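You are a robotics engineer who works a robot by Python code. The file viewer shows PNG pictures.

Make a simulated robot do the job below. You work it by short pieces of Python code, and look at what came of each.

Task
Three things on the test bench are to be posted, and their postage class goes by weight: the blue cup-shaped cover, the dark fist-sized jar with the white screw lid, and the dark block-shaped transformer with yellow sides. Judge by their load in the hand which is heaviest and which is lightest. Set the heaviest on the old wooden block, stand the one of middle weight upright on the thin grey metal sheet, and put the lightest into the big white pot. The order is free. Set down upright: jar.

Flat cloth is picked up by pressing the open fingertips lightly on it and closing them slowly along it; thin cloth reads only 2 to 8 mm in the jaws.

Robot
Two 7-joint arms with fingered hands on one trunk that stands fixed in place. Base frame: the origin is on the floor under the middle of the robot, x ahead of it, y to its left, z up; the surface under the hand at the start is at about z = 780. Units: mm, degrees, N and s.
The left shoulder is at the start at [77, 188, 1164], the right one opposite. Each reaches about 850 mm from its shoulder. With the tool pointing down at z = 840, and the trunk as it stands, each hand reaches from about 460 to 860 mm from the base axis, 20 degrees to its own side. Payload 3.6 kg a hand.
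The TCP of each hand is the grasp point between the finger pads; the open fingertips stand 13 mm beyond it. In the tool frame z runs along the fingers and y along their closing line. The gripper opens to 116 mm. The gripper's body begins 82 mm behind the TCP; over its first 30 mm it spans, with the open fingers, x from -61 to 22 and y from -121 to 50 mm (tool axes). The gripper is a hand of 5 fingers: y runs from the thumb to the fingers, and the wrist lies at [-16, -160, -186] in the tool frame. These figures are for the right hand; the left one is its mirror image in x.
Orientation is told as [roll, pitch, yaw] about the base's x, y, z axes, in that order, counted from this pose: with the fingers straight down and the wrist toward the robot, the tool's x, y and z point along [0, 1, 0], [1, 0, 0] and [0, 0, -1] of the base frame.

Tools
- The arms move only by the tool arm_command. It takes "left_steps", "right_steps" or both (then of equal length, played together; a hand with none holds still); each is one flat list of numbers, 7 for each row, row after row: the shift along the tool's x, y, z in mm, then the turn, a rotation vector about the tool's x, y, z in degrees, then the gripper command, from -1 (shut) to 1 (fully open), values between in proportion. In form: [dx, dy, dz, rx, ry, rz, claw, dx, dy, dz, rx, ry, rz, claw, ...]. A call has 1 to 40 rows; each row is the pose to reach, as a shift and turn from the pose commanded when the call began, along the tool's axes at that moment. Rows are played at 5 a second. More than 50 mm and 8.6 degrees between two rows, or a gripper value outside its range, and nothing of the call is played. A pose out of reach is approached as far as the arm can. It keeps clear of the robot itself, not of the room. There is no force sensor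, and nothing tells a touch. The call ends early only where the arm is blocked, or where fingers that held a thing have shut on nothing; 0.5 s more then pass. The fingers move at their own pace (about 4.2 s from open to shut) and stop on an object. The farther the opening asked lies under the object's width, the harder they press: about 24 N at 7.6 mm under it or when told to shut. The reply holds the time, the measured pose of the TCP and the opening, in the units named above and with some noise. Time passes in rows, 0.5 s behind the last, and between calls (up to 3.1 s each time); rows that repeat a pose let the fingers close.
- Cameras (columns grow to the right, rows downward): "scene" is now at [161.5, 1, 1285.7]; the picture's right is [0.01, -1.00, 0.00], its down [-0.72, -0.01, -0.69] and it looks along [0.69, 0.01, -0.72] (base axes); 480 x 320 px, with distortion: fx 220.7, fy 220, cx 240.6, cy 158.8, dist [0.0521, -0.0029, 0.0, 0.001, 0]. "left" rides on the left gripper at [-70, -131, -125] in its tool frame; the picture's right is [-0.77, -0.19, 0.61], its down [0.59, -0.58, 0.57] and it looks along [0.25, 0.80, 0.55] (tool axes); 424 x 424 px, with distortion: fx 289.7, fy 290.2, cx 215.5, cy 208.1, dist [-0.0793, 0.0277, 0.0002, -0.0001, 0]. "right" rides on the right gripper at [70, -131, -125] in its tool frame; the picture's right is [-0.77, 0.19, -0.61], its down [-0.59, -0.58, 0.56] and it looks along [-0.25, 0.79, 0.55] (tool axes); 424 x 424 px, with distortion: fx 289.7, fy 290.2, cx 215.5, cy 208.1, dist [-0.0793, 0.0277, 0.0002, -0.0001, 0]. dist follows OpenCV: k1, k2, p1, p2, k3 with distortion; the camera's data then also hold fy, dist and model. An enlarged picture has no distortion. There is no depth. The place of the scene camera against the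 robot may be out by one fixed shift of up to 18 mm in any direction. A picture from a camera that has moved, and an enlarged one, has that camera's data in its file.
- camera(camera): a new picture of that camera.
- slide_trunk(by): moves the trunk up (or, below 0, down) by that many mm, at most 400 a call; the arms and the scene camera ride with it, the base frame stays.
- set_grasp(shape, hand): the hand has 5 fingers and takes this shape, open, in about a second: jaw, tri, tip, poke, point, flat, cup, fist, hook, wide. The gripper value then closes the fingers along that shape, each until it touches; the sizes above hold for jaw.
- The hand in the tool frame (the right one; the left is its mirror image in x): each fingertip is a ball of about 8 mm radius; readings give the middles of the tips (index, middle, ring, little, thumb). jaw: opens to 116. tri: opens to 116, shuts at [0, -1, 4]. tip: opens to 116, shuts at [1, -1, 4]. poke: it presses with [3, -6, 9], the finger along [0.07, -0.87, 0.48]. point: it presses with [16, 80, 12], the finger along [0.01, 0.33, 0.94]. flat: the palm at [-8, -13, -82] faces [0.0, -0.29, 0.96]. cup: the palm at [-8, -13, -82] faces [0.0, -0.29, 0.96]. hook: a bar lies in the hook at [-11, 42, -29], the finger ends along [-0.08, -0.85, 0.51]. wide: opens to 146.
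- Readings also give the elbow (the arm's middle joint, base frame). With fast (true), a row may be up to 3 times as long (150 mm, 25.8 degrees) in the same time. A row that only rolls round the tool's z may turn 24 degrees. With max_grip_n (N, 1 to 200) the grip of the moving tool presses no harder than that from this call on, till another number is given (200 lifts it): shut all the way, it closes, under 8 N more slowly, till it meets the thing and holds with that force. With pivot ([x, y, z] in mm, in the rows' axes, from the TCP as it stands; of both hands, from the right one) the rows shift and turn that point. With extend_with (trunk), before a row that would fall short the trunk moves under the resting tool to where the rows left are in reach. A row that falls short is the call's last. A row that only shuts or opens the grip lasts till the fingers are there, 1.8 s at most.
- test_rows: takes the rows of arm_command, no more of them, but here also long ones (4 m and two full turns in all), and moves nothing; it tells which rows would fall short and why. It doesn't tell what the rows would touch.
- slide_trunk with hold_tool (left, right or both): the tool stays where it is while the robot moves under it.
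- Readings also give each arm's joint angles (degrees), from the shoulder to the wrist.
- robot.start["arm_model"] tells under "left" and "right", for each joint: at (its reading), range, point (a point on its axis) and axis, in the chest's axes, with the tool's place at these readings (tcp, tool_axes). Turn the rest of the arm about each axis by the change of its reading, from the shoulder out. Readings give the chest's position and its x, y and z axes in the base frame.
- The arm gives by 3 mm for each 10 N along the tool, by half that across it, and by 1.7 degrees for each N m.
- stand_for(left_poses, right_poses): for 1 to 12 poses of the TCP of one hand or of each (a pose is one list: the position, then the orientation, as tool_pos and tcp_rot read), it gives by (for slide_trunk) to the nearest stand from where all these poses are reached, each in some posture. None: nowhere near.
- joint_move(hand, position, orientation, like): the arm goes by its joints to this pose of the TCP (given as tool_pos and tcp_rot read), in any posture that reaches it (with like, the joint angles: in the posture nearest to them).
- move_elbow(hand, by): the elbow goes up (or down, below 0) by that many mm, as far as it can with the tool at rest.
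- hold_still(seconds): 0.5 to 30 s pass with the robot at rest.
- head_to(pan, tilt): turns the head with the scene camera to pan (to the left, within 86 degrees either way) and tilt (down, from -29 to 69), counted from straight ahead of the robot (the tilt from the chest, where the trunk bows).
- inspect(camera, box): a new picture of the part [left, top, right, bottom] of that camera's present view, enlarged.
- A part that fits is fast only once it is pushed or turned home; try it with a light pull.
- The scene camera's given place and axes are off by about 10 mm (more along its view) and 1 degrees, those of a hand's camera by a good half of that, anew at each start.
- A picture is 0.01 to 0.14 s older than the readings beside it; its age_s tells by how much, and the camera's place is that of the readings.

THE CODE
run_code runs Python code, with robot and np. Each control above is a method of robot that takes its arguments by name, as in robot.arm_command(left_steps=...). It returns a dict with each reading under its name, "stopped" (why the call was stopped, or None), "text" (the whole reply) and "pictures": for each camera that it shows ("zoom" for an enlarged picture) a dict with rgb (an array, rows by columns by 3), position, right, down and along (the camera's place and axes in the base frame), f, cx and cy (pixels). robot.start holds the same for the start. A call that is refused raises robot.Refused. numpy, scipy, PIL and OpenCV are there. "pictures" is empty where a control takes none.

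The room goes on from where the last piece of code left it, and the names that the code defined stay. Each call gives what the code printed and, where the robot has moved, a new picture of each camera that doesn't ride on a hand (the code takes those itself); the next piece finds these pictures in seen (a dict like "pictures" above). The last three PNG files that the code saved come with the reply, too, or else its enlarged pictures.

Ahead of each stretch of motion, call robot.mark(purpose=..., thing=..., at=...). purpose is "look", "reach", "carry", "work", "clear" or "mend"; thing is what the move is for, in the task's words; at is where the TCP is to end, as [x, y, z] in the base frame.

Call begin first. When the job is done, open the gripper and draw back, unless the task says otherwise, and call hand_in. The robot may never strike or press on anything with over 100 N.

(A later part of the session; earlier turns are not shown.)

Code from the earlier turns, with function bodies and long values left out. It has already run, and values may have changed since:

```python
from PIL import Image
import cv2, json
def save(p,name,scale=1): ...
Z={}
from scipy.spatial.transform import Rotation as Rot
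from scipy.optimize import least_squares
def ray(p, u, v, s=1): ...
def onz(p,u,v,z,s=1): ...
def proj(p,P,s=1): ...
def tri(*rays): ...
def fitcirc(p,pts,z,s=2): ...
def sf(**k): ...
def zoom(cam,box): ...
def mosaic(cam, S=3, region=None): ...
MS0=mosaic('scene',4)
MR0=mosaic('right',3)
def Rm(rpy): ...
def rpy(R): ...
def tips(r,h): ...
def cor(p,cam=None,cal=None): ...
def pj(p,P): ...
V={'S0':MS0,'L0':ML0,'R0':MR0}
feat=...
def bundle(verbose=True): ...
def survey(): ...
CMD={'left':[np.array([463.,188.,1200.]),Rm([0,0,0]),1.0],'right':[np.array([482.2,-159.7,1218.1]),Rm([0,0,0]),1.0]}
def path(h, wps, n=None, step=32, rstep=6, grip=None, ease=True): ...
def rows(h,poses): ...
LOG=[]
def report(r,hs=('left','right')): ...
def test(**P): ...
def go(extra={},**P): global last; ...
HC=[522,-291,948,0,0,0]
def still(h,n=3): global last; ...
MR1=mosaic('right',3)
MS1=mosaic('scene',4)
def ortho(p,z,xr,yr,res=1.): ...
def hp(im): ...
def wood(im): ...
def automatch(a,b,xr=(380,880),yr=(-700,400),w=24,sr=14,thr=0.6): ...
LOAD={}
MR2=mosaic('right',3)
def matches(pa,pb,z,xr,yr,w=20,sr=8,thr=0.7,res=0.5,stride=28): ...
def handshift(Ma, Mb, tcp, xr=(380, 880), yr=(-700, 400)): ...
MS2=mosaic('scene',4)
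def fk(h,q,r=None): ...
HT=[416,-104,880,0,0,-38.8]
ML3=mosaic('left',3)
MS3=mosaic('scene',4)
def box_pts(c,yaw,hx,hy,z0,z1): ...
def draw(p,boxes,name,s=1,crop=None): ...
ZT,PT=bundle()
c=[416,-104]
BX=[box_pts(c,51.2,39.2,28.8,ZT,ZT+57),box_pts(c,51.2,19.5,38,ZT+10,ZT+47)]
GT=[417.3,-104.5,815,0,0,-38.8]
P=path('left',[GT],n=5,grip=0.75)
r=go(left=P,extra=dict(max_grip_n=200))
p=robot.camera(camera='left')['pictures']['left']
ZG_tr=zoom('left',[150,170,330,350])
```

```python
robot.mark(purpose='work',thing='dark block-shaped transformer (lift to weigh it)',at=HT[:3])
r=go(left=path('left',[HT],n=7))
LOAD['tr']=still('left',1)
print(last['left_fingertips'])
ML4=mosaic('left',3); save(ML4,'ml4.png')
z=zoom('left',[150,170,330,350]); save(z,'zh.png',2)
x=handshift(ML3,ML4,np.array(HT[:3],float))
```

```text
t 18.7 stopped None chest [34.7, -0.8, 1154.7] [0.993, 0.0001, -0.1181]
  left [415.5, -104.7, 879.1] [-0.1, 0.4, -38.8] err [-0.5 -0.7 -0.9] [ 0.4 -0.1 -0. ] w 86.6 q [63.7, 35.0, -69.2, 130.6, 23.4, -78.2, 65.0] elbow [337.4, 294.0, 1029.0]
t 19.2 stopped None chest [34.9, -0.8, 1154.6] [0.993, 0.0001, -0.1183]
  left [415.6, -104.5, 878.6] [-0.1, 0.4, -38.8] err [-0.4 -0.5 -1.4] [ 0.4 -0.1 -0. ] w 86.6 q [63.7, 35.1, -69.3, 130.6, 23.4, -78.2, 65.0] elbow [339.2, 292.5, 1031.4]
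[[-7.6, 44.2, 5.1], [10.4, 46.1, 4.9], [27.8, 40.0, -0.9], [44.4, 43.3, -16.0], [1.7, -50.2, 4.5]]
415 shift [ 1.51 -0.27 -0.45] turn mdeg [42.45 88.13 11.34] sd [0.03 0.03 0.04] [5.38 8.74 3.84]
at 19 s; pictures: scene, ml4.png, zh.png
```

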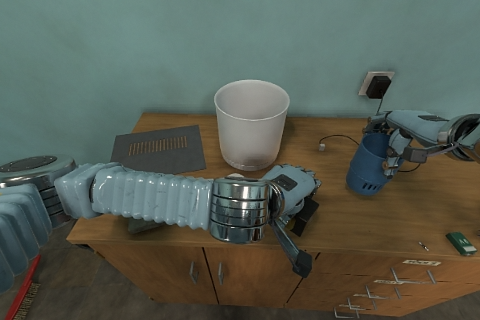

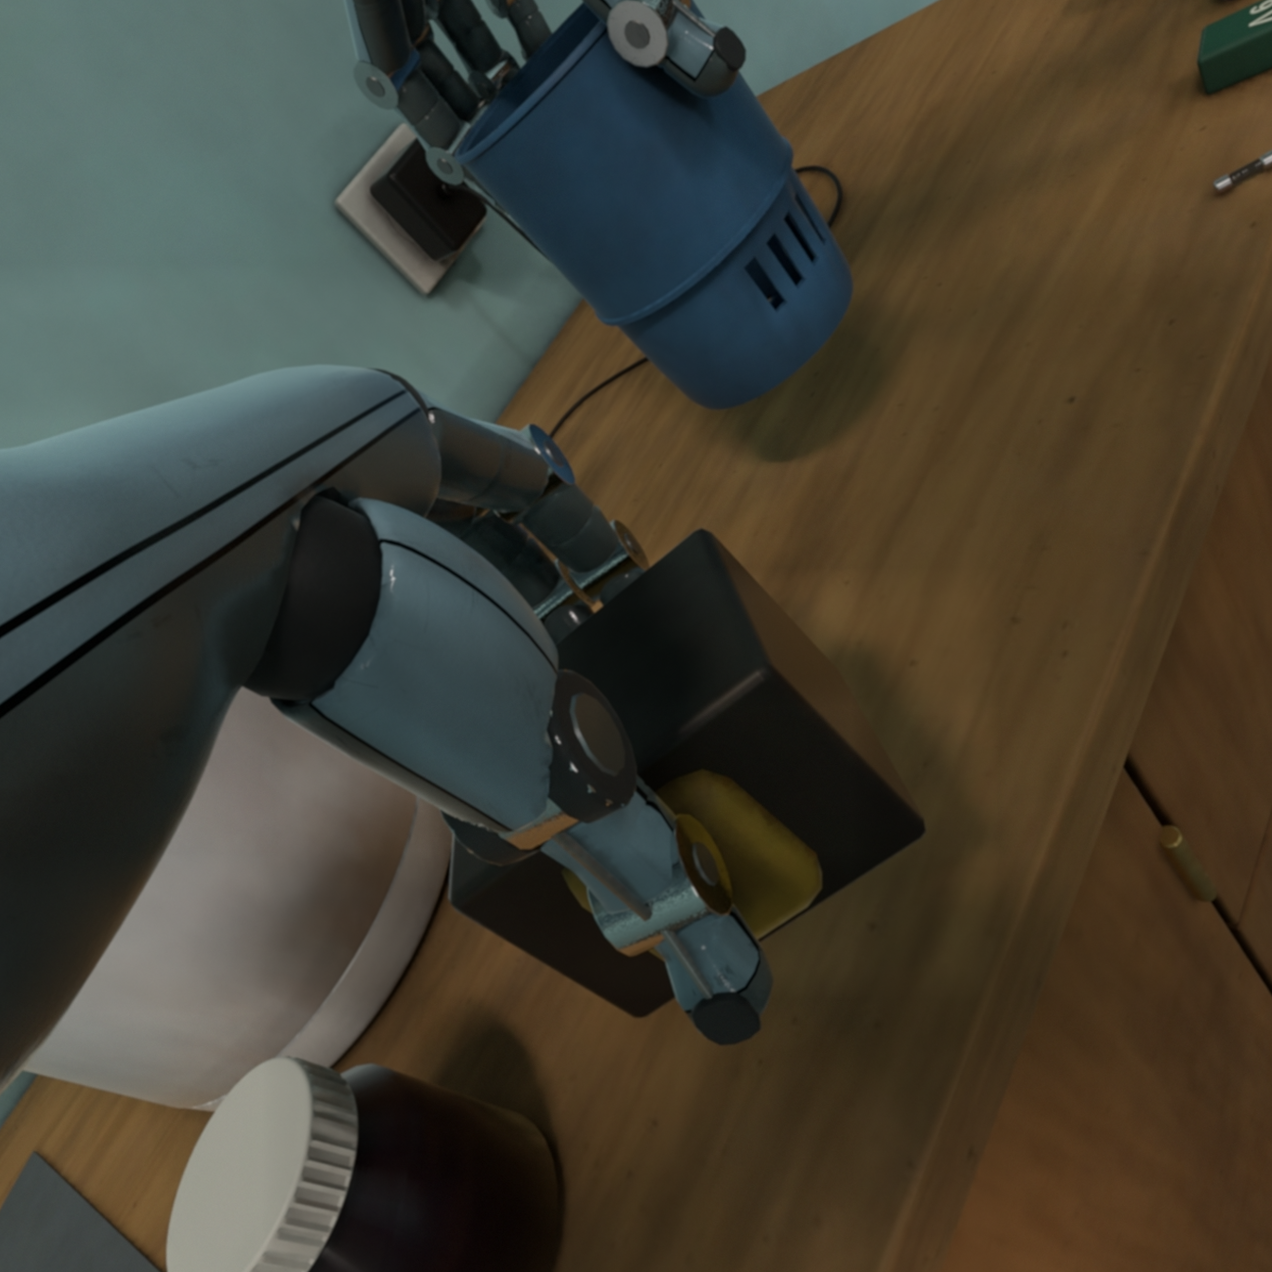

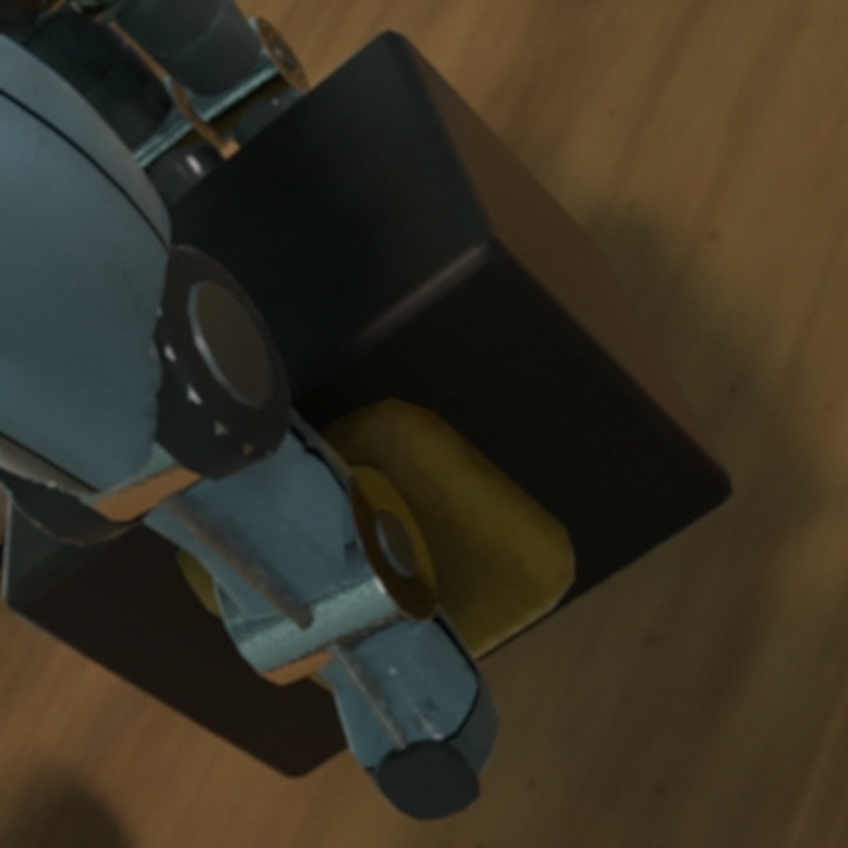

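```python
for r,c in LOG:
    print(r['clock'],'L',np.array(r['left_tool_pos'])-c['left'][0],r['left_tcp_rot'],'R',np.array(r['right_tool_pos'])-c['right'][0],r['right_tcp_rot'],r['chest position'],r['chest axes'][2],r['chest axes'][0][1])
MS4=mosaic('scene',4)
handshift(MS3,MS4,np.array([35.,0,1154]));handshift(MS2,MS3,np.array([35.,0,1154]))
cov_before=np.array(Image.open('hr.png')); tr_before=np.array(Image.open('hl.png'))
def avgpic(h,n=6):
    A=np.mean([robot.camera(camera=h)['pictures'][h]['rgb'] for i in range(n)],0)
    return np.array(Image.fromarray(A.round().astype('uint8')).resize((848,848),Image.LANCZOS))
cov_after=avgpic('right'); tr_after=avgpic('left')
def ana(a,b):
    g=lambda im:(lambda x:(128+ (x-cv2.GaussianBlur(x,(0,0),12))*200).clip(0,255))(np.log(im.astype(np.float32).mean(2)+15))
    return np.stack([g(a),g(b),g(b)],-1).astype('uint8')
Image.fromarray(ana(cov_before,cov_after)).save('d1.png'); Image.fromarray(ana(tr_before,tr_after)).save('d2.png')
```

```text
2.8 L [ 0.  -0.3  0. ] [-0.1, 0.0, 0.0] R [-0.7 -0.1 -1.1] [0.0, 0.1, -0.1] [35.2, 0.2, 1154.0] [0.1176, 0.0, 0.9931] 0.0
3.3 L [ 0.  -0.4 -0.1] [-0.1, 0.1, 0.0] R [-0.7 -0.1 -0.7] [0.0, 0.0, -0.1] [35.3, 0.1, 1154.0] [0.1177, -0.0001, 0.993] 0.0
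3.8 L [ 0.  -0.4 -0.1] [-0.1, 0.1, 0.0] R [-0.7 -0.2 -0.7] [0.0, 0.0, -0.1] [35.3, 0.1, 1154.0] [0.1177, -0.0001, 0.993] 0.0
4.3 L [ 0.  -0.3 -0.1] [-0.1, 0.1, 0.0] R [-0.7 -0.2 -0.7] [0.0, 0.0, -0.1] [35.3, 0.1, 1154.0] [0.1177, -0.0001, 0.993] 0.0
7.2 L [-0.1 -0.3  0. ] [-0.1, 0.0, 0.0] R [-0.1 -0.9  0.2] [0.0, -0.1, -0.1] [35.2, 0.2, 1154.0] [0.1176, 0.0, 0.9931] 0.0
8.7 L [ 0.1 -0.3 -0.1] [-0.1, 0.1, 0.0] R [ 0.5  1.2 -0.6] [0.0, 0.1, -0.1] [35.3, 0.1, 1154.0] [0.1178, -0.0001, 0.993] 0.0
9.2 L [ 0.1 -0.4 -0.1] [-0.1, 0.1, 0.0] R [ 0.7  1.1 -0.6] [0.0, 0.0, -0.1] [35.3, 0.1, 1154.0] [0.1178, -0.0001, 0.993] 0.0
9.7 L [ 0.1 -0.4 -0.1] [-0.1, 0.1, 0.0] R [ 0.9  1.1 -0.3] [0.0, 0.1, -0.1] [35.3, 0.1, 1154.0] [0.1178, -0.0001, 0.993] 0.0
13.2 L [-2.8 -0.5 -2. ] [0.0, 0.2, -38.9] R [ 1.   0.8 -0.1] [0.0, 0.0, -0.1] [36.3, 0.0, 1154.5] [0.1185, -0.0003, 0.993] 0.0001
13.7 L [-2.7 -0.3 -1.8] [0.0, 0.1, -38.8] R [ 1.   0.8 -0.3] [0.0, 0.1, -0.1] [36.4, 0.0, 1154.5] [0.1185, -0.0003, 0.993] 0.0
16.9 L [-2.2  1.5 -0.6] [0.0, 0.1, -38.8] R [0.4 0.5 0.4] [0.0, 0.0, -0.1] [36.0, 0.3, 1154.5] [0.1182, 0.0, 0.993] 0.0003
18.7 L [-0.5 -0.7 -0.9] [-0.1, 0.4, -38.8] R [0.7 1.3 0.9] [0.0, 0.1, -0.1] [34.7, -0.8, 1154.7] [0.1181, -0.0004, 0.993] 0.0001
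19.2 L [-0.4 -0.5 -1.4] [-0.1, 0.4, -38.8] R [0.7 1.4 0.5] [0.0, 0.1, -0.1] [34.9, -0.8, 1154.6] [0.1183, -0.0004, 0.993] 0.0001
713 shift [ 0.17 -0.13  0.68] turn mdeg [ 5.25 19.65  5.04] sd [0.01 0.01 0.02] [0.92 1.49 0.75]
717 shift [ 0.37 -0.21 -0.78] turn mdeg [12.48 10.98  0.11] sd [0.01 0.01 0.02] [0.93 1.5  0.75]
at 19 s; pictures: d1.png, d2.png
```

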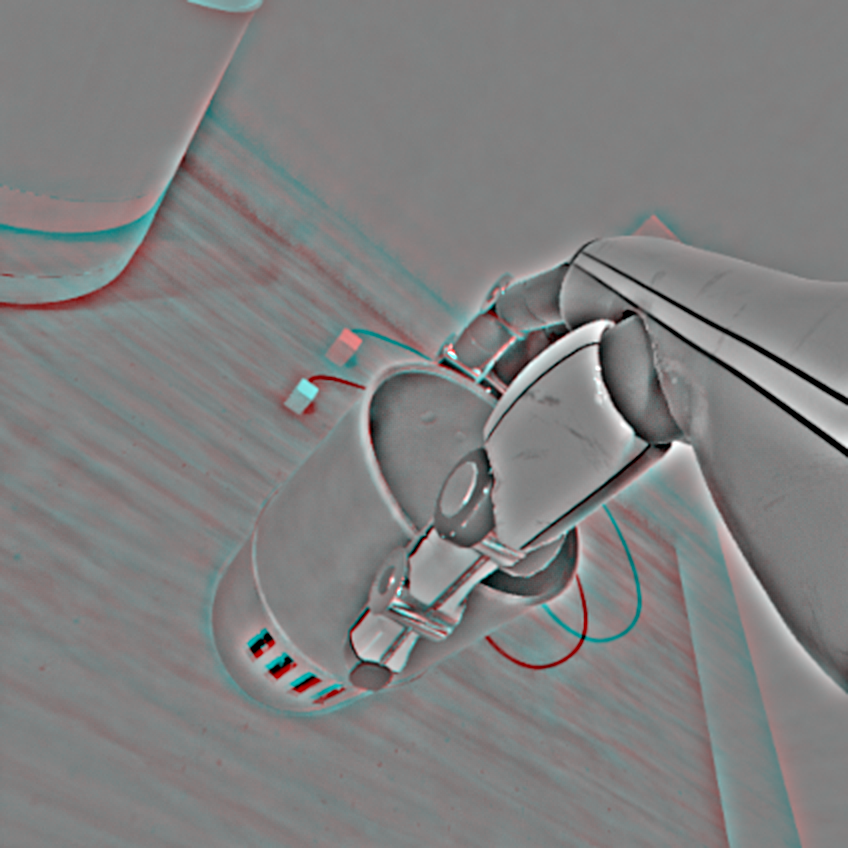

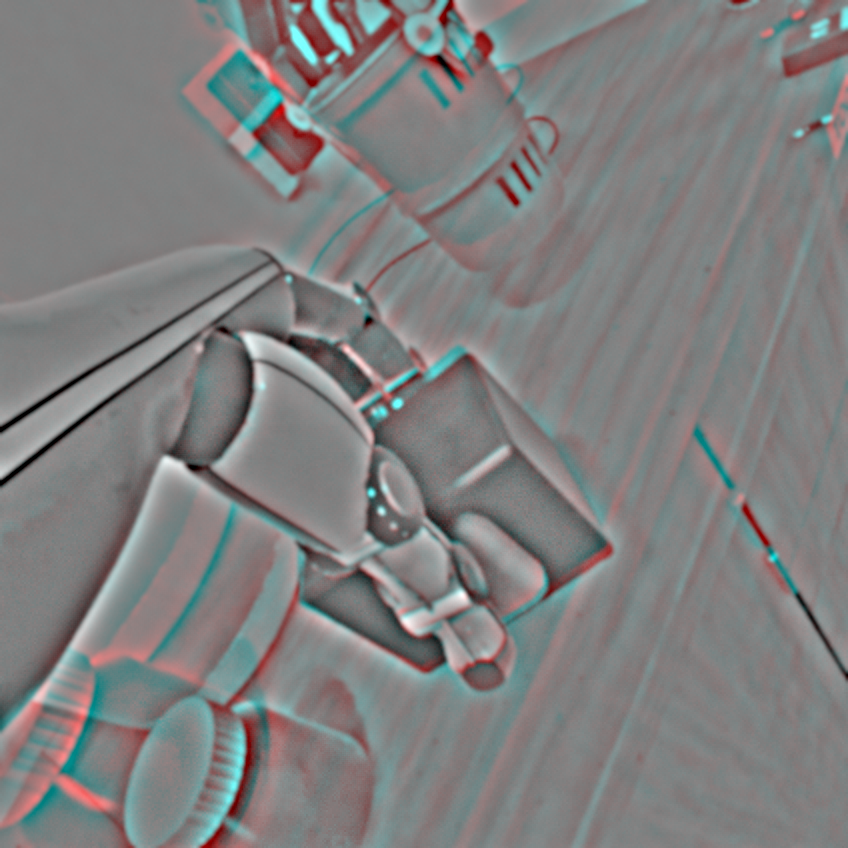

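```python
def camrel(Ma,Mb,tcp):
    a,b=cor(Ma),cor(Mb)
    A=np.stack([a['right'],a['down'],a['along']],1);B=np.stack([b['right'],b['down'],b['along']],1)
    Q=B@A.T; print('readings: tcp shift',b['position']-Q@(a['position']-tcp)-tcp,'turn mdeg',1000*np.degrees(Rot.from_matrix(Q).as_rotvec()),'cam shift',b['position']-a['position'])
    m=matches(a,b,ZT,(380,880),(-700,400)); e=pj(b,m[:,:3])-m[:,3:]; print('  px residual',e.mean(0),e.std(0))
camrel(ML3,ML4,np.array(HT[:3],float)); camrel(MR1,MR2,np.array(HC[:3],float))
camrel(MS3,MS4,np.array([35.,0,1154])); camrel(MS2,MS3,np.array([35.,0,1154])); camrel(MS1,MS2,np.array([35.,0,1154]));camrel(MS0,MS1,np.array([35.,0,1154]))
for r,c in LOG[-6:]:
    P,Q,J,pt=fk('left',r['left_joint angles'],r); print(r['clock'],np.array(r['left_tool_pos'])-P,rpy(Q),r['left_tcp_rot'])
print(J)
for r,c in LOG[-6:]:
    P,Q,J,pt=fk('right',r['right_joint angles'],r); print(r['clock'],np.array(r['right_tool_pos'])-P,rpy(Q),r['right_tcp_rot'],r['right_joint angles'])
```

```text
readings: tcp shift [ 1.55 -1.53 -0.24] turn mdeg [-48.62 102.2  -47.  ] cam shift [ 1.81 -1.3  -0.01]
  px residual [-1.12  3.41] [0.49 0.81]
readings: tcp shift [-0.1   1.18 -0.34] turn mdeg [ 85.74 -26.97 -46.11] cam shift [-0.11  1.11 -0.31]
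  px residual [ 2.64 -1.74] [1.2  1.05]
readings: tcp shift [ 0.24 -0.2   0.86] turn mdeg [ 4.81 26.4   4.87] cam shift [ 0.31 -0.2   0.8 ]
  px residual [-0.12  0.11] [0.25 0.06]
readings: tcp shift [ 0.29 -0.17 -0.99] turn mdeg [13.81  4.11 -0.18] cam shift [ 0.3 -0.2 -1. ]
  px residual [ 0.11 -0.16] [0.31 0.06]
readings: tcp shift [ 0.09 -0.    0.01] turn mdeg [-0.02  4.05  0.02] cam shift [0.1 0.  0. ]
  px residual [0.03 0.05] [0.17 0.12]
readings: tcp shift [-0.29 -0.14  0.99] turn mdeg [ 5.11 -4.02 21.52] cam shift [-0.3 -0.1  1. ]
  px residual [-0.09  0.14] [0.2  0.05]
9.7 [ 1.93 -0.4   0.6 ] [ 0.05  0.01 -0.02] [-0.1, 0.1, 0.0]
13.2 [-0.17 -0.36 -2.74] [ -0.01   0.09 -38.94] [0.0, 0.2, -38.9]
13.7 [-0.37 -0.9  -2.18] [  0.01   0.19 -38.88] [0.0, 0.1, -38.8]
16.9 [ 0.62  1.34 -1.58] [ -0.01  -0.13 -38.86] [0.0, 0.1, -38.8]
18.7 [ 2.33  0.45 -0.62] [ -0.04   0.18 -38.9 ] [-0.1, 0.4, -38.8]
19.2 [ 2.14 -0.24 -0.16] [  0.05   0.28 -38.86] [-0.1, 0.4, -38.8]
[[ 194.4   308.46  238.18 -349.4  -198.55  -85.51  -11.19]
 [-115.03  423.99  -89.26 -132.23   22.48 -214.8   -31.34]
 [ 350.94  -68.17  379.47  173.65 -134.25   76.97   12.01]
 [  -0.03    0.54   -0.81   -0.43    0.22   -0.74   -0.58]
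 [  -0.96   -0.27   -0.42   -0.06    0.96    0.05    0.46]
 [  -0.29    0.8     0.41   -0.9    -0.17   -0.67    0.67]]
9.7 [ 1.02  0.23 -0.29] [0.01 0.02 0.05] [0.0, 0.1, -0.1] [22.1, 78.2, -11.9, 126.9, 47.2, -65.6, 50.7]
13.2 [-0.11  0.35 -1.61] [ 0.03 -0.01 -0.07] [0.0, 0.0, -0.1] [22.2, 78.3, -11.8, 126.9, 47.3, -65.7, 50.8]
13.7 [-0.21  0.4  -1.81] [ 0.03 -0.01 -0.07] [0.0, 0.1, -0.1] [22.2, 78.3, -11.8, 126.9, 47.3, -65.7, 50.8]
16.9 [-0.54 -0.31 -1.34] [ 0.02 -0.03 -0.06] [0.0, 0.0, -0.1] [22.2, 78.3, -11.8, 126.9, 47.3, -65.7, 50.8]
18.7 [ 1.04  0.99 -0.32] [ 0.03 -0.06  0.08] [0.0, 0.1, -0.1] [22.2, 78.2, -11.9, 126.9, 47.2, -65.6, 50.7]
19.2 [1.26 1.34 0.25] [0.02 0.05 0.06] [0.0, 0.1, -0.1] [22.1, 78.2, -11.9, 126.9, 47.2, -65.6, 50.7]
at 19 s; pictures: none, as the robot has not moved
```

```python
MR4=mosaic('right',3)
handshift(MR2,MR4,np.array(HC[:3],float)); camrel(MR2,MR4,np.array(HC[:3],float))
ML4b=mosaic('left',3)
handshift(ML4,ML4b,np.array(HT[:3],float))
for M in (MS0,MS1,MS2,MS3,MS4): print(M['position'],M['along']*1000,M['right']*1000)
print([r['trunk travel left (down, up)'] for r,c in LOG])
print(last['text'])
print([m for m in dir(robot) if not m.startswith('_')])
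save(MR4,'mr4.png',0.5)
```

```text
500 shift [ 0.62 -0.29 -0.01] turn mdeg [16.25 29.24  1.01] sd [0.01 0.01 0.01] [1.32 2.2  0.97]
readings: tcp shift [ 0.45 -0.29 -0.26] turn mdeg [ 6.53 21.13 -2.55] cam shift [ 0.5 -0.3 -0.2]
  px residual [ 0.25 -0.5 ] [0.23 0.22]
454 shift [ 0.01 -0.03 -0.03] turn mdeg [ 0.22 -5.94  0.21] sd [0.01 0.01 0.01] [1.93 2.97 1.47]
[ 161.5    1.  1285.7] [ 692.6    6.6 -721.3] [    9.5 -1000.      0. ]
[ 161.2    0.9 1286.7] [ 692.7    6.9 -721.2] [    9.9 -1000.     -0.1]
[ 161.3    0.9 1286.7] [ 692.6    6.9 -721.3] [    9.9 -1000.     -0.1]
[ 161.6    0.7 1285.7] [ 692.6    7.1 -721.3] [    9.9 -1000.     -0.3]
[ 161.9    0.5 1286.5] [ 692.2    7.2 -721.6] [   10.  -1000.     -0.4]
[[-347.0, 416.0], [-347.0, 416.0], [-347.0, 416.0], [-347.0, 416.0], [-347.0, 416.0], [-347.0, 416.0], [-347.0, 416.0], [-347.0, 416.0], [-347.0, 416.0], [-347.0, 416.0], [-347.0, 416.0], [-347.0, 416.0], [-347.0, 416.0]]
clock: 19.2
left_tool_pos: [415.6, -104.5, 878.6]
left_tcp_rot: [-0.1, 0.4, -38.8]
left_gripper_width: 86.6
left_shape: jaw
left_fingertips: [[-7.6, 44.2, 5.1], [10.4, 46.1, 4.9], [27.8, 40.0, -0.9], [44.4, 43.3, -16.0], [1.7, -50.2, 4.5]]
left_joint angles: [63.7, 35.1, -69.3, 130.6, 23.4, -78.2, 65.0]
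left_elbow: [339.2, 292.5, 1031.4]
right_tool_pos: [522.7, -289.6, 948.5]
right_tcp_rot: [0.0, 0.1, -0.1]
right_gripper_width: 94.7
right_shape: jaw
right_fingertips: [[7.9, 52.4, 4.6], [-10.1, 53.8, 5.2], [-26.9, 51.4, 0.0], [-43.6, 50.1, -15.7], [0.1, -54.3, 5.9]]
right_joint angles: [22.1, 78.2, -11.9, 126.9, 47.2, -65.6, 50.7]
right_elbow: [143.3, -487.9, 1094.1]
trunk travel left (down, up): [-347.0, 416.0]
chest position: [34.9, -0.8, 1154.6]
chest axes: [[0.993, 0.0001, -0.1183], [-0.0001, 1.0, 0.0004], [0.1183, -0.0004, 0.993]]
head pan, tilt: [0.6, 46.1]
['Refused', 'start']
at 19 s; pictures: mr4.png
```

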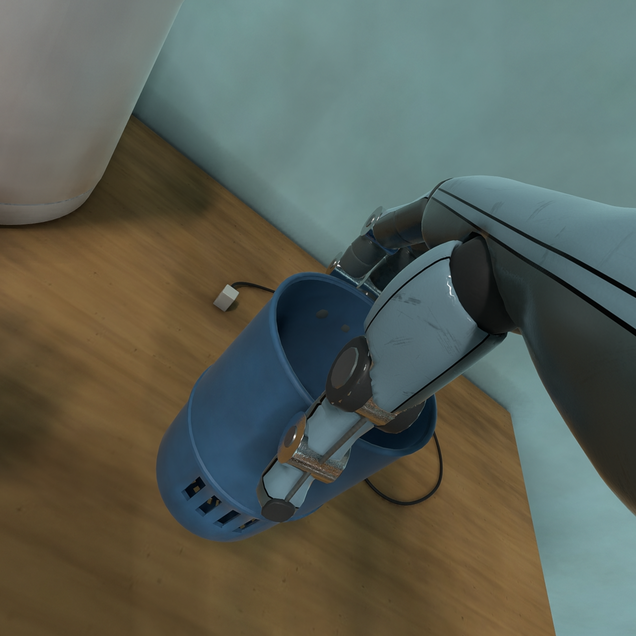

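```python
def flow(Ma,Mb,w=24,stride=32):
    # sub-pixel shift of bench patches between two pictures of one camera
    A,B=Ma['rgb'],Mb['rgb']; ga,gb=hp(A),hp(B); m=wood(A)&wood(B); p=cor(Ma); out=[]
    for i in range(60,A.shape[0]-60,stride):
        for j in range(60,A.shape[1]-60,stride):
            e=w+12
            if m[i-e:i+e,j-e:j+e].mean()<0.998: continue
            P=onz(p,j,i,ZT)
            if not(400<P[0]<880 and -700<P[1]<400): continue
            a=ga[i-w:i+w+1,j-w:j+w+1]; gy,gx=np.gradient(ga[i-w-1:i+w+2,j-w-1:j+w+2]); gx=gx[1:-1,1:-1].ravel(); gy=gy[1:-1,1:-1].ravel()
            from scipy.ndimage import shift as sh
            d=np.zeros(2); b0=gb[i-w-6:i+w+7,j-w-6:j+w+7]
            Jm=np.stack([gx,gy,a.ravel()],1)
            for it in range(8):
                b=sh(b0,(-d[1],-d[0]),order=3)[6:-6,6:-6]
                s=np.linalg.lstsq(Jm,(a-b).ravel(),rcond=None)[0]; d+=s[:2]
                if np.abs(s[:2]).max()<1e-3: break
            if np.corrcoef(a.ravel(),b.ravel())[0,1]>0.8: out.append([j,i,*d,*P])
    return np.array(out)
def flexfit(Ma,Mb,name):
    F=flow(Ma,Mb); p=cor(Ma); P=F[:,4:]; c=np.array([550.,-100,ZT])
    cols=[]
    for k in range(6):
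        e=np.zeros(3); e[k%3]=1
        dP=-(e*0.01 if k<3 else np.cross(e*np.radians(1e-3),P-c)); cols.append((pj(p,P+dP)-pj(p,P)).ravel())
    A=np.array(cols).T; y=F[:,2:4].ravel(); wt=np.tile([1/3.,1],len(F))
    s=least_squares(lambda x:(A@x-y)*wt,np.zeros(6),loss='soft_l1',f_scale=0.03)
    sd=np.sqrt(np.diag(np.linalg.inv((A*wt[:,None]).T@(A*wt[:,None]))))*1.48*np.median(np.abs(s.fun))
    print(name,len(F),'median px',np.median(F[:,2:4],0)*1000,'(1/1000)  um at bench',10*s.x[:3],'mdeg',s.x[3:],'sd',10*sd[:3],sd[3:]); return s.x
flexfit(MS1,MS2,'cover'); flexfit(MS3,MS4,'transformer'); flexfit(MS0,MS1,'right arm out'); flexfit(MS2,MS3,'left arm across')
MS4b=mosaic('scene',4); flexfit(MS4,MS4b,'null'); save(MS4b,'ms4.png',0.4)
```

```text
cover 171 median px [-15.19   4.91] (1/1000)  um at bench [ 41.46 -28.71 -48.5 ] mdeg [ 0.93  3.91 -1.51] sd [5.96 5.78 8.91] [1.5  1.98 0.92]
transformer 110 median px [-371.45  471.8 ] (1/1000)  um at bench [ 128.2  -114.42  396.95] mdeg [ 3.09 13.83  1.89] sd [25.25 24.54 38.5 ] [3.11 4.59 1.98]
right arm out 170 median px [-327.97  466.93] (1/1000)  um at bench [-268.81  139.47  908.71] mdeg [ 7.17 -8.11 24.03] sd [6.34 6.14 9.48] [1.6  2.11 0.98]
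left arm across 114 median px [ 651.81 -396.17] (1/1000)  um at bench [ 233.5   -51.65 -793.32] mdeg [16.54 15.54  2.79] sd [22.67 21.71 34.43] [2.81 4.12 1.8 ]
null 111 median px [8.41 1.58] (1/1000)  um at bench [-15.67  24.57  16.68] mdeg [-0.55  5.    0.48] sd [17.94 17.55 27.48] [2.22 3.29 1.41]
at 19 s; pictures: ms4.png
```

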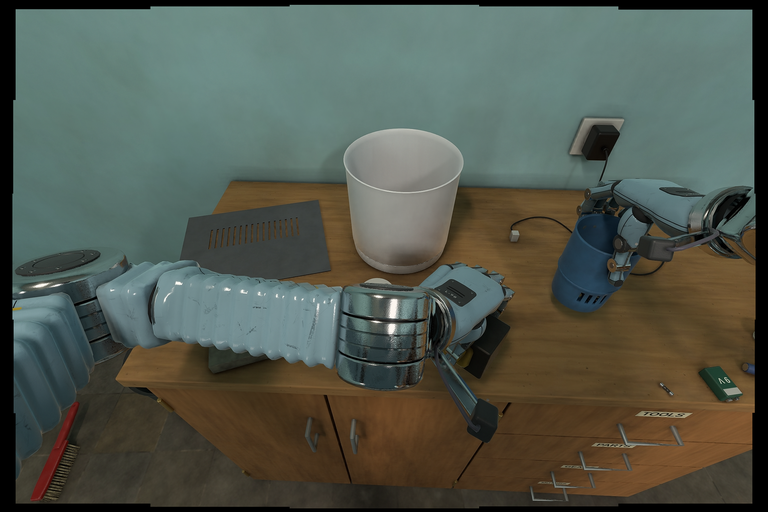

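```python
def fitbox(p,uvs,x0):
    # local axes: a = along the long side (to the left), b = toward the fingers, c = up
    L=np.array([[-1,1,1],[-1,-1,1],[-1,-1,-1],[1,-1,-1],[1,-1,1]])*np.array([38.7,28.4,28.2])
    def W(x):
        Q=Rot.from_euler('xyz',x[3:],degrees=True).as_matrix(); return x[:3]+L[:,[1,0,2]]@Q.T
    s=least_squares(lambda x:(pj(p,W(x))-uvs).ravel(),x0); print(s.x,np.abs(s.fun).max()); return s.x
xb=fitbox(cor(ML4),np.array([(703,527),(769,667),(928,829),(638,1020),(446,902)]),[416,-104,875,0,0,-38.8])
fitbox(cor(ZG_tr),(np.array([(376,9),(496,247),(722,473),(286,762),(-5,612)])+.5)/2-.5,[416,-104,811,0,0,-38.8])
print(ML4['position'],ZG_tr['position'])
```

```text
[ 415.58 -106.    874.64   -0.37    5.85  -38.13] 2.1278112502515683
[ 414.29 -105.97  812.65   -0.05    0.74  -38.11] 1.5070024249255027
[ 271.   -78.  1004.7] [268.4 -77.1 939.1]
at 19 s; pictures: none, as the robot has not moved
```

```python
PB=[450,221.5,841,0,-5.3,19.3]
P=path('left',[[414,-45,922,0,-1.5,-29],[424,90,925,0,-3.5,-5],[446,205,890,0,-5.3,17],PB],n=21)
test(left=P)
robot.mark(purpose='carry',thing='dark block-shaped transformer',at=[450,221,837])
r=go(left=P)
print(r['left_fingertips'])
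ML5=mosaic('left',3); save(ML5,'ml5.png')
z=zoom('scene',[100,150,220,250]); save(z,'zh.png',2); ZS5=z; ZS5['cam']='scene'
```

```text
{'left': 21} left hand would fall short: row 7, 8, 9, 10, 11, 12, 13, 14, 15, 16, 17, 18, 19, 20, 21 (row 7: joint 4 at its end (1 is at the shoulder); short by 5.0 mm and 1.0 degrees; another posture of the arm reaches the last pose; with extend_with the robot looks for a place from which the rows are in reach)
left fingertips at the last pose, as now bent (base frame): [[494.0, 229.0, 840.0], [489.0, 246.0, 840.0], [477.0, 261.0, 846.0], [473.0, 277.0, 861.0], [402.0, 206.0, 831.0]]
t 22.3 stopped None chest [35.0, -0.8, 1154.2] [0.9929, 0.0, -0.1187]
  left [415.1, -10.7, 922.5] [0.3, -2.0, -22.9] err [ -34.9 -232.2   81.5] [ 3.04 -2.4  42.13] w 86.7 q [18.6, -4.9, -25.2, 143.7, -6.3, -105.8, 3.7] elbow [145.3, 147.5, 851.7]
[[-8.1, 45.0, 5.3], [9.7, 44.9, 5.7], [28.0, 40.7, 0.2], [44.4, 43.3, -16.0], [-1.5, -50.4, 6.4]]
at 22 s; pictures: scene, ml5.png, zh.png
```

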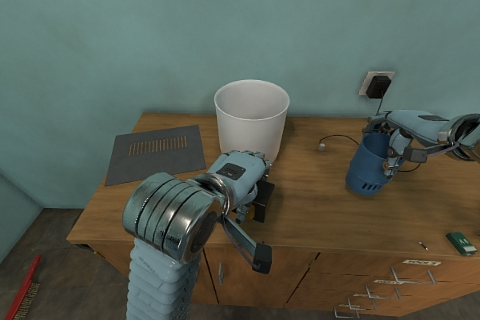

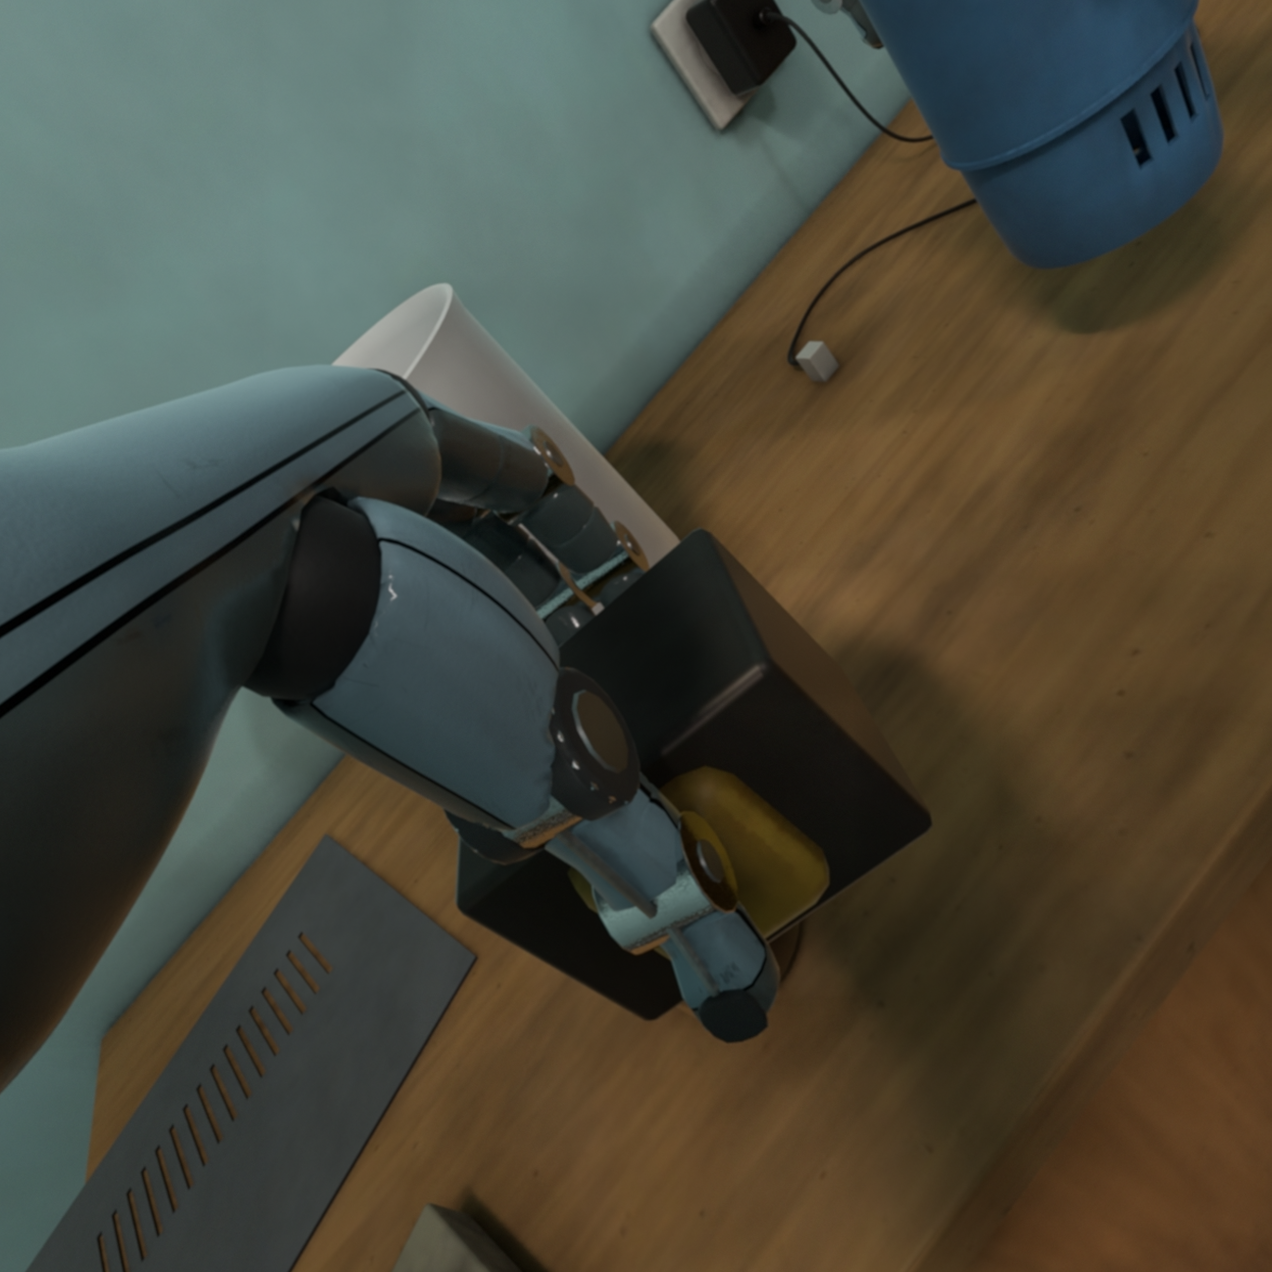

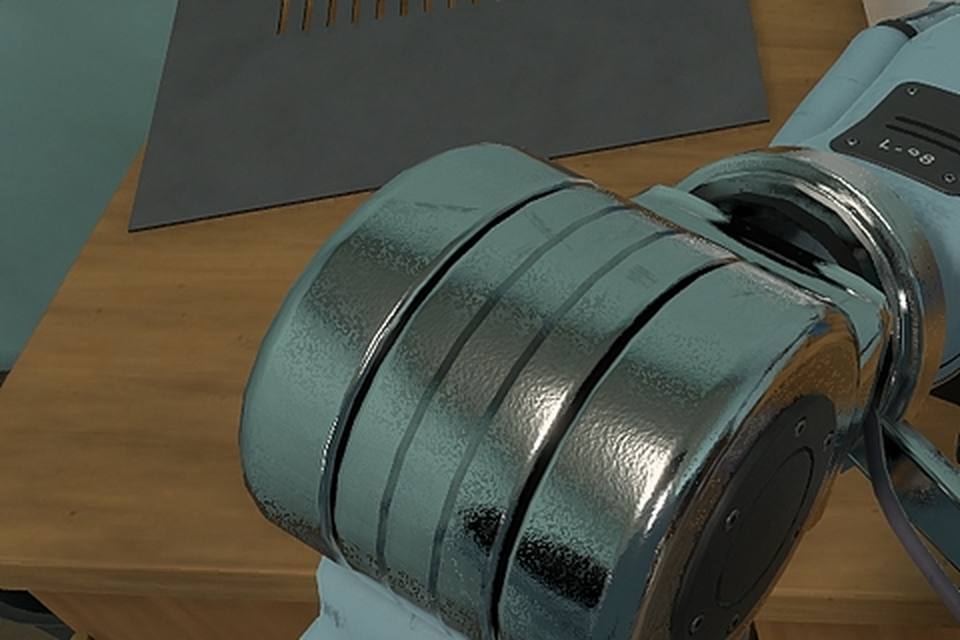

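```python
print(r['text'])
print(P[6][0],rpy(P[6][1]))
t=robot.test_rows(left_steps=[0,0,0,0,0,0,-1]); print(t['text']); print(tips(r,'left'))
t=robot.test_rows(left_steps=[0,100,0,0,0,0,-1]); print(t['text'])
CMD['left']=[np.array(r['left_tool_pos']),Rm(r['left_tcp_rot']),-1.0]
for wps in ([[460,60,925,0,-3,-22],[475,160,905,0,-4.5,-5],[455,215,865,0,-5.3,15],PB],
            [[470,40,922,0,-3,-22],[490,140,905,0,-4.5,-12],[465,210,860,0,-5.3,10],PB],
            [[460,60,925,0,-3,-22],[475,160,905,0,-4.5,-5],[455,215,865,0,-5.3,5],[450,221.5,841,0,-5.3,10]]):
    test(left=path('left',wps,n=16))
```

```text
clock: 22.3
left_tool_pos: [415.1, -10.7, 922.5]
left_tcp_rot: [0.3, -2.0, -22.9]
left_gripper_width: 86.7
left_shape: jaw
left_fingertips: [[-8.1, 45.0, 5.3], [9.7, 44.9, 5.7], [28.0, 40.7, 0.2], [44.4, 43.3, -16.0], [-1.5, -50.4, 6.4]]
left_joint angles: [18.6, -4.9, -25.2, 143.7, -6.3, -105.8, 3.7]
left_elbow: [145.3, 147.5, 851.7]
left hand out of reach, approached as far as the arm can: row 8 (row 8: the arm would meet the robot's body; short by 20.0 mm and 3.0 degrees)
right_tool_pos: [522.7, -289.7, 948.5]
right_tcp_rot: [0.0, 0.1, -0.1]
right_gripper_width: 93.8
right_shape: jaw
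right_fingertips: [[8.9, 50.7, 4.3], [-10.1, 53.8, 5.2], [-28.2, 51.5, 0.8], [-43.6, 50.1, -15.7], [-0.4, -52.7, 6.7]]
right_joint angles: [22.2, 78.3, -11.9, 126.9, 47.3, -65.7, 50.8]
right_elbow: [143.3, -487.9, 1094.1]
left joints allow a turn about the tool's z of: [240.0, -10.0]
trunk travel left (down, up): [-347.0, 416.0]
chest position: [35.0, -0.8, 1154.2]
chest axes: [[0.9929, 0.0, -0.1187], [0.0, 1.0, 0.0003], [0.1187, -0.0003, 0.9929]]
head pan, tilt: [0.6, 46.1]
[414.93 -12.42 923.39] [  0.    -2.06 -23.37]
every row is in reach
left fingertips at the last pose, as now bent (base frame): [[452.0, -34.0, 919.0], [459.0, -18.0, 920.0], [462.0, 1.0, 925.0], [470.0, 15.0, 941.0], [368.0, 9.0, 916.0]]
[[453.56 -35.71 918.73]
 [460.4  -19.27 918.42]
 [463.47  -0.73 923.87]
 [471.69  13.5  940.23]
 [368.34   7.46 914.34]]
every row is in reach
left fingertips at the last pose, as now bent (base frame): [[544.0, -73.0, 922.0], [551.0, -57.0, 923.0], [554.0, -38.0, 928.0], [562.0, -24.0, 944.0], [460.0, -30.0, 920.0]]
{'left': 16} every row is in reach
left fingertips at the last pose, as now bent (base frame): [[494.0, 230.0, 839.0], [488.0, 247.0, 840.0], [477.0, 262.0, 844.0], [473.0, 278.0, 860.0], [402.0, 205.0, 831.0]]
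{'left': 16} every row is in reach
left fingertips at the last pose, as now bent (base frame): [[494.0, 230.0, 839.0], [488.0, 247.0, 840.0], [477.0, 262.0, 844.0], [473.0, 278.0, 860.0], [402.0, 205.0, 831.0]]
{'left': 16} every row is in reach
left fingertips at the last pose, as now bent (base frame): [[495.0, 222.0, 839.0], [491.0, 240.0, 840.0], [483.0, 257.0, 844.0], [482.0, 273.0, 860.0], [400.0, 213.0, 831.0]]
at 22 s; pictures: scene
```

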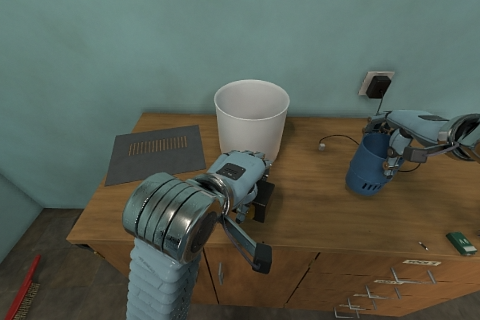

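```python
def synccmd(h,n=14):
    rng=np.random.default_rng(0); A=[];B=[]; ft=np.array(last[h+'_fingertips'])
    for i in range(40):
        d=rng.uniform([-40,0,-60],[40,200,60])
        t=robot.test_rows(**{h+'_steps':[*map(float,d),0,0,0,CMD[h][2]]})
        if 'every row is in reach' not in t: continue
        A+=list(ft+d); B+=t[h+' fingertips at the last pose, as now bent (base frame)']
        if len(A)>=5*n: break
    A=np.array(A);B=np.array(B); Q=Rot.align_vectors(B-B.mean(0),A-A.mean(0))[0].as_matrix(); p=B.mean(0)-Q@A.mean(0)
    print(h,'commanded',p,rpy(Q),'was',CMD[h][0],rpy(CMD[h][1]),'rms',np.std(A@Q.T+p-B)); return p,Q
p_,Q_=synccmd('left'); CMD['left'][:2]=[p_,Q_]
synccmd('right')
_go=go
def go(extra={},**P):
    t=robot.test_rows(**{h+'_steps':rows(h,p) for h,p in P.items()})
    if 'every row is in reach' not in t: raise RuntimeError(t['text'])
    r=_go(extra=extra,**P)
    if 'out of reach' in r['text'] or r['stopped']: print(r['text']); raise RuntimeError('ended early')
    return r
PB=[450,221.5,843,0,-6,19.3]
P=path('left',[[460,60,925,0,-3,-22],[475,160,905,0,-4.5,-5],[455,215,868,0,-6,15],PB],n=16)
robot.mark(purpose='carry',thing='dark block-shaped transformer',at=[450,221,837])
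r=go(left=P)
print(r['left_fingertips'])
ML5=mosaic('left',3); save(ML5,'ml5.png')
z=zoom('scene',[100,150,220,250]); save(z,'zh.png',2); ZS5=z; ZS5['cam']='scene'
```

```text
left commanded [413.72  -9.22 923.96] [  0.03  -1.87 -22.88] was [415.1 -10.7 922.5] [  0.3  -2.  -22.9] rms 0.55064985416651
right commanded [ 521.98 -290.5   947.47] [-0.02 -0.19 -0.11] was [ 522. -291.  948.] [0. 0. 0.] rms 0.43187238132508493
t 26.0 stopped None chest [35.0, -0.4, 1154.3] [0.9929, 0.0, -0.1186]
  left [451.0, 220.7, 841.5] [-0.2, -6.0, 19.2] err [ 1.  -0.8 -1.5] [ 0.   -0.21  0.1 ] w 86.7 q [0.6, 12.6, -9.6, 139.6, -16.7, -84.7, 29.8] elbow [51.5, 255.8, 845.1]
[[-8.1, 45.0, 5.3], [9.7, 44.9, 5.7], [28.0, 40.7, 0.2], [44.4, 43.3, -16.0], [-0.1, -49.7, 5.0]]
at 26 s; pictures: scene, ml5.png, zh.png
```

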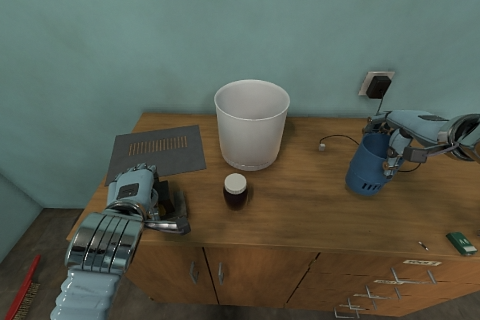

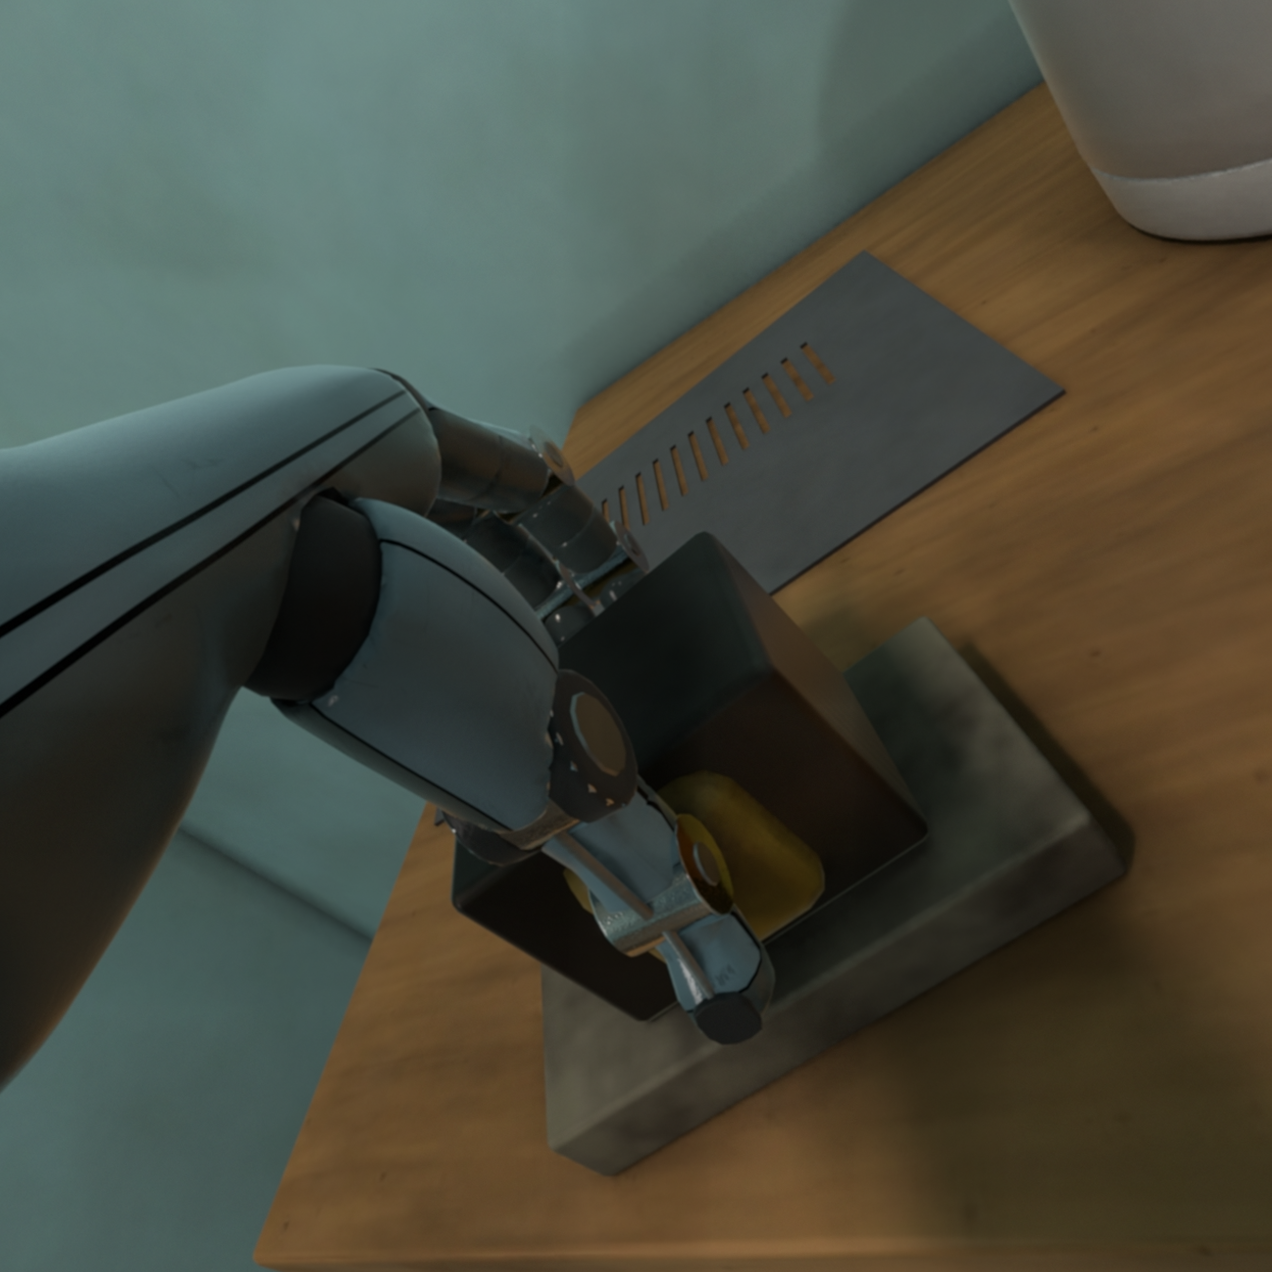

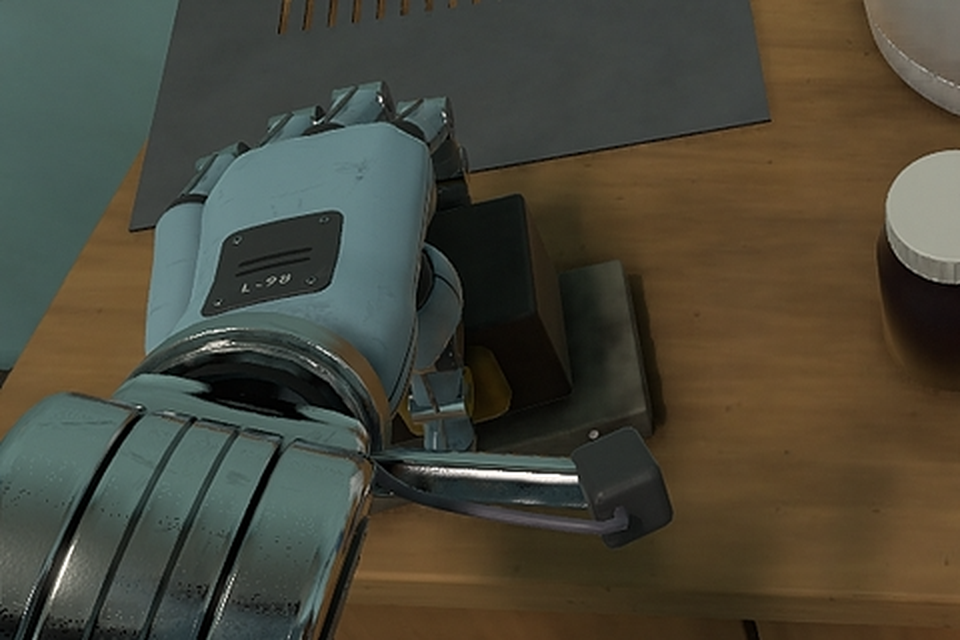

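```python
xb=fitbox(cor(ML5),np.array([(706,529),(773,667),(932,832),(643,1023),(450,905)]),[450,221,836,0,0,20])
p=cor(ML5)
uv=np.array([(924,614),(1090,816),(552,1150),(1128,872),(612,1178)])
def Wb(x):
    L=np.array([[37.4,-67.5,0],[-37.4,-67.5,0],[-37.4,67.5,0],[-37.4,-67.5,-x[4]],[-37.4,67.5,-x[4]]])
    return x[:3]+L@Rot.from_euler('z',x[3],degrees=True).as_matrix().T
s=least_squares(lambda x:(pj(p,Wb(x))-uv).ravel(),[450,221,802,20,20]); print('block',s.x,np.abs(s.fun).max(),'gap',xb[2]-28.5-s.x[2])
print(tri(ray(cor(ML5),932,832),ray(cor(ZS5),574,393,2)), tri(ray(cor(ML5),924,614),ray(cor(ZS5),621,260,2)))
# fixed patches for the trunk's flex: bench on the right, wall socket, floor, drawers
PATCH={'battery':[400,215,480,268],'socket':[340,55,420,108],'brush':[0,255,80,308],'drawers':[370,255,450,308],'plug':[290,120,370,173],'corner':[110,95,190,148]}
def flexpics(n=4):
    out={}
    for k,b in PATCH.items():
        zs=[zoom('scene',b) for i in range(n)]; z=dict(zs[0]); z['rgb']=np.mean([q['rgb'] for q in zs],0); z['cam']='scene'; out[k]=z
    print('scene cam',z['position'],z['along']*1000,z['down']*1000,z['right']*1000)
    return out
FX={}; FX['tr_hang']=flexpics(); MS5=mosaic('scene',4); MR5=mosaic('right',3)
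save(MS5,'ms5.png',0.5)
```

```text
[450.94 217.36 837.03  -0.71  -0.02  20.01] 2.2900325791578098
block [447.7  219.22 803.47  20.08  20.72] 1.744943754901442 gap 5.05925352754889
(array([447.71, 176.85, 795.51]), [0.1, 0.1]) (array([507.43, 169.27, 802.89]), [0.3, 0.3])
scene cam [ 162.     1.  1286.1] [ 692.2    6.9 -721.6] [-721.6   -7.1 -692.3] [    9.9 -1000.      0. ]
at 26 s; pictures: ms5.png
```

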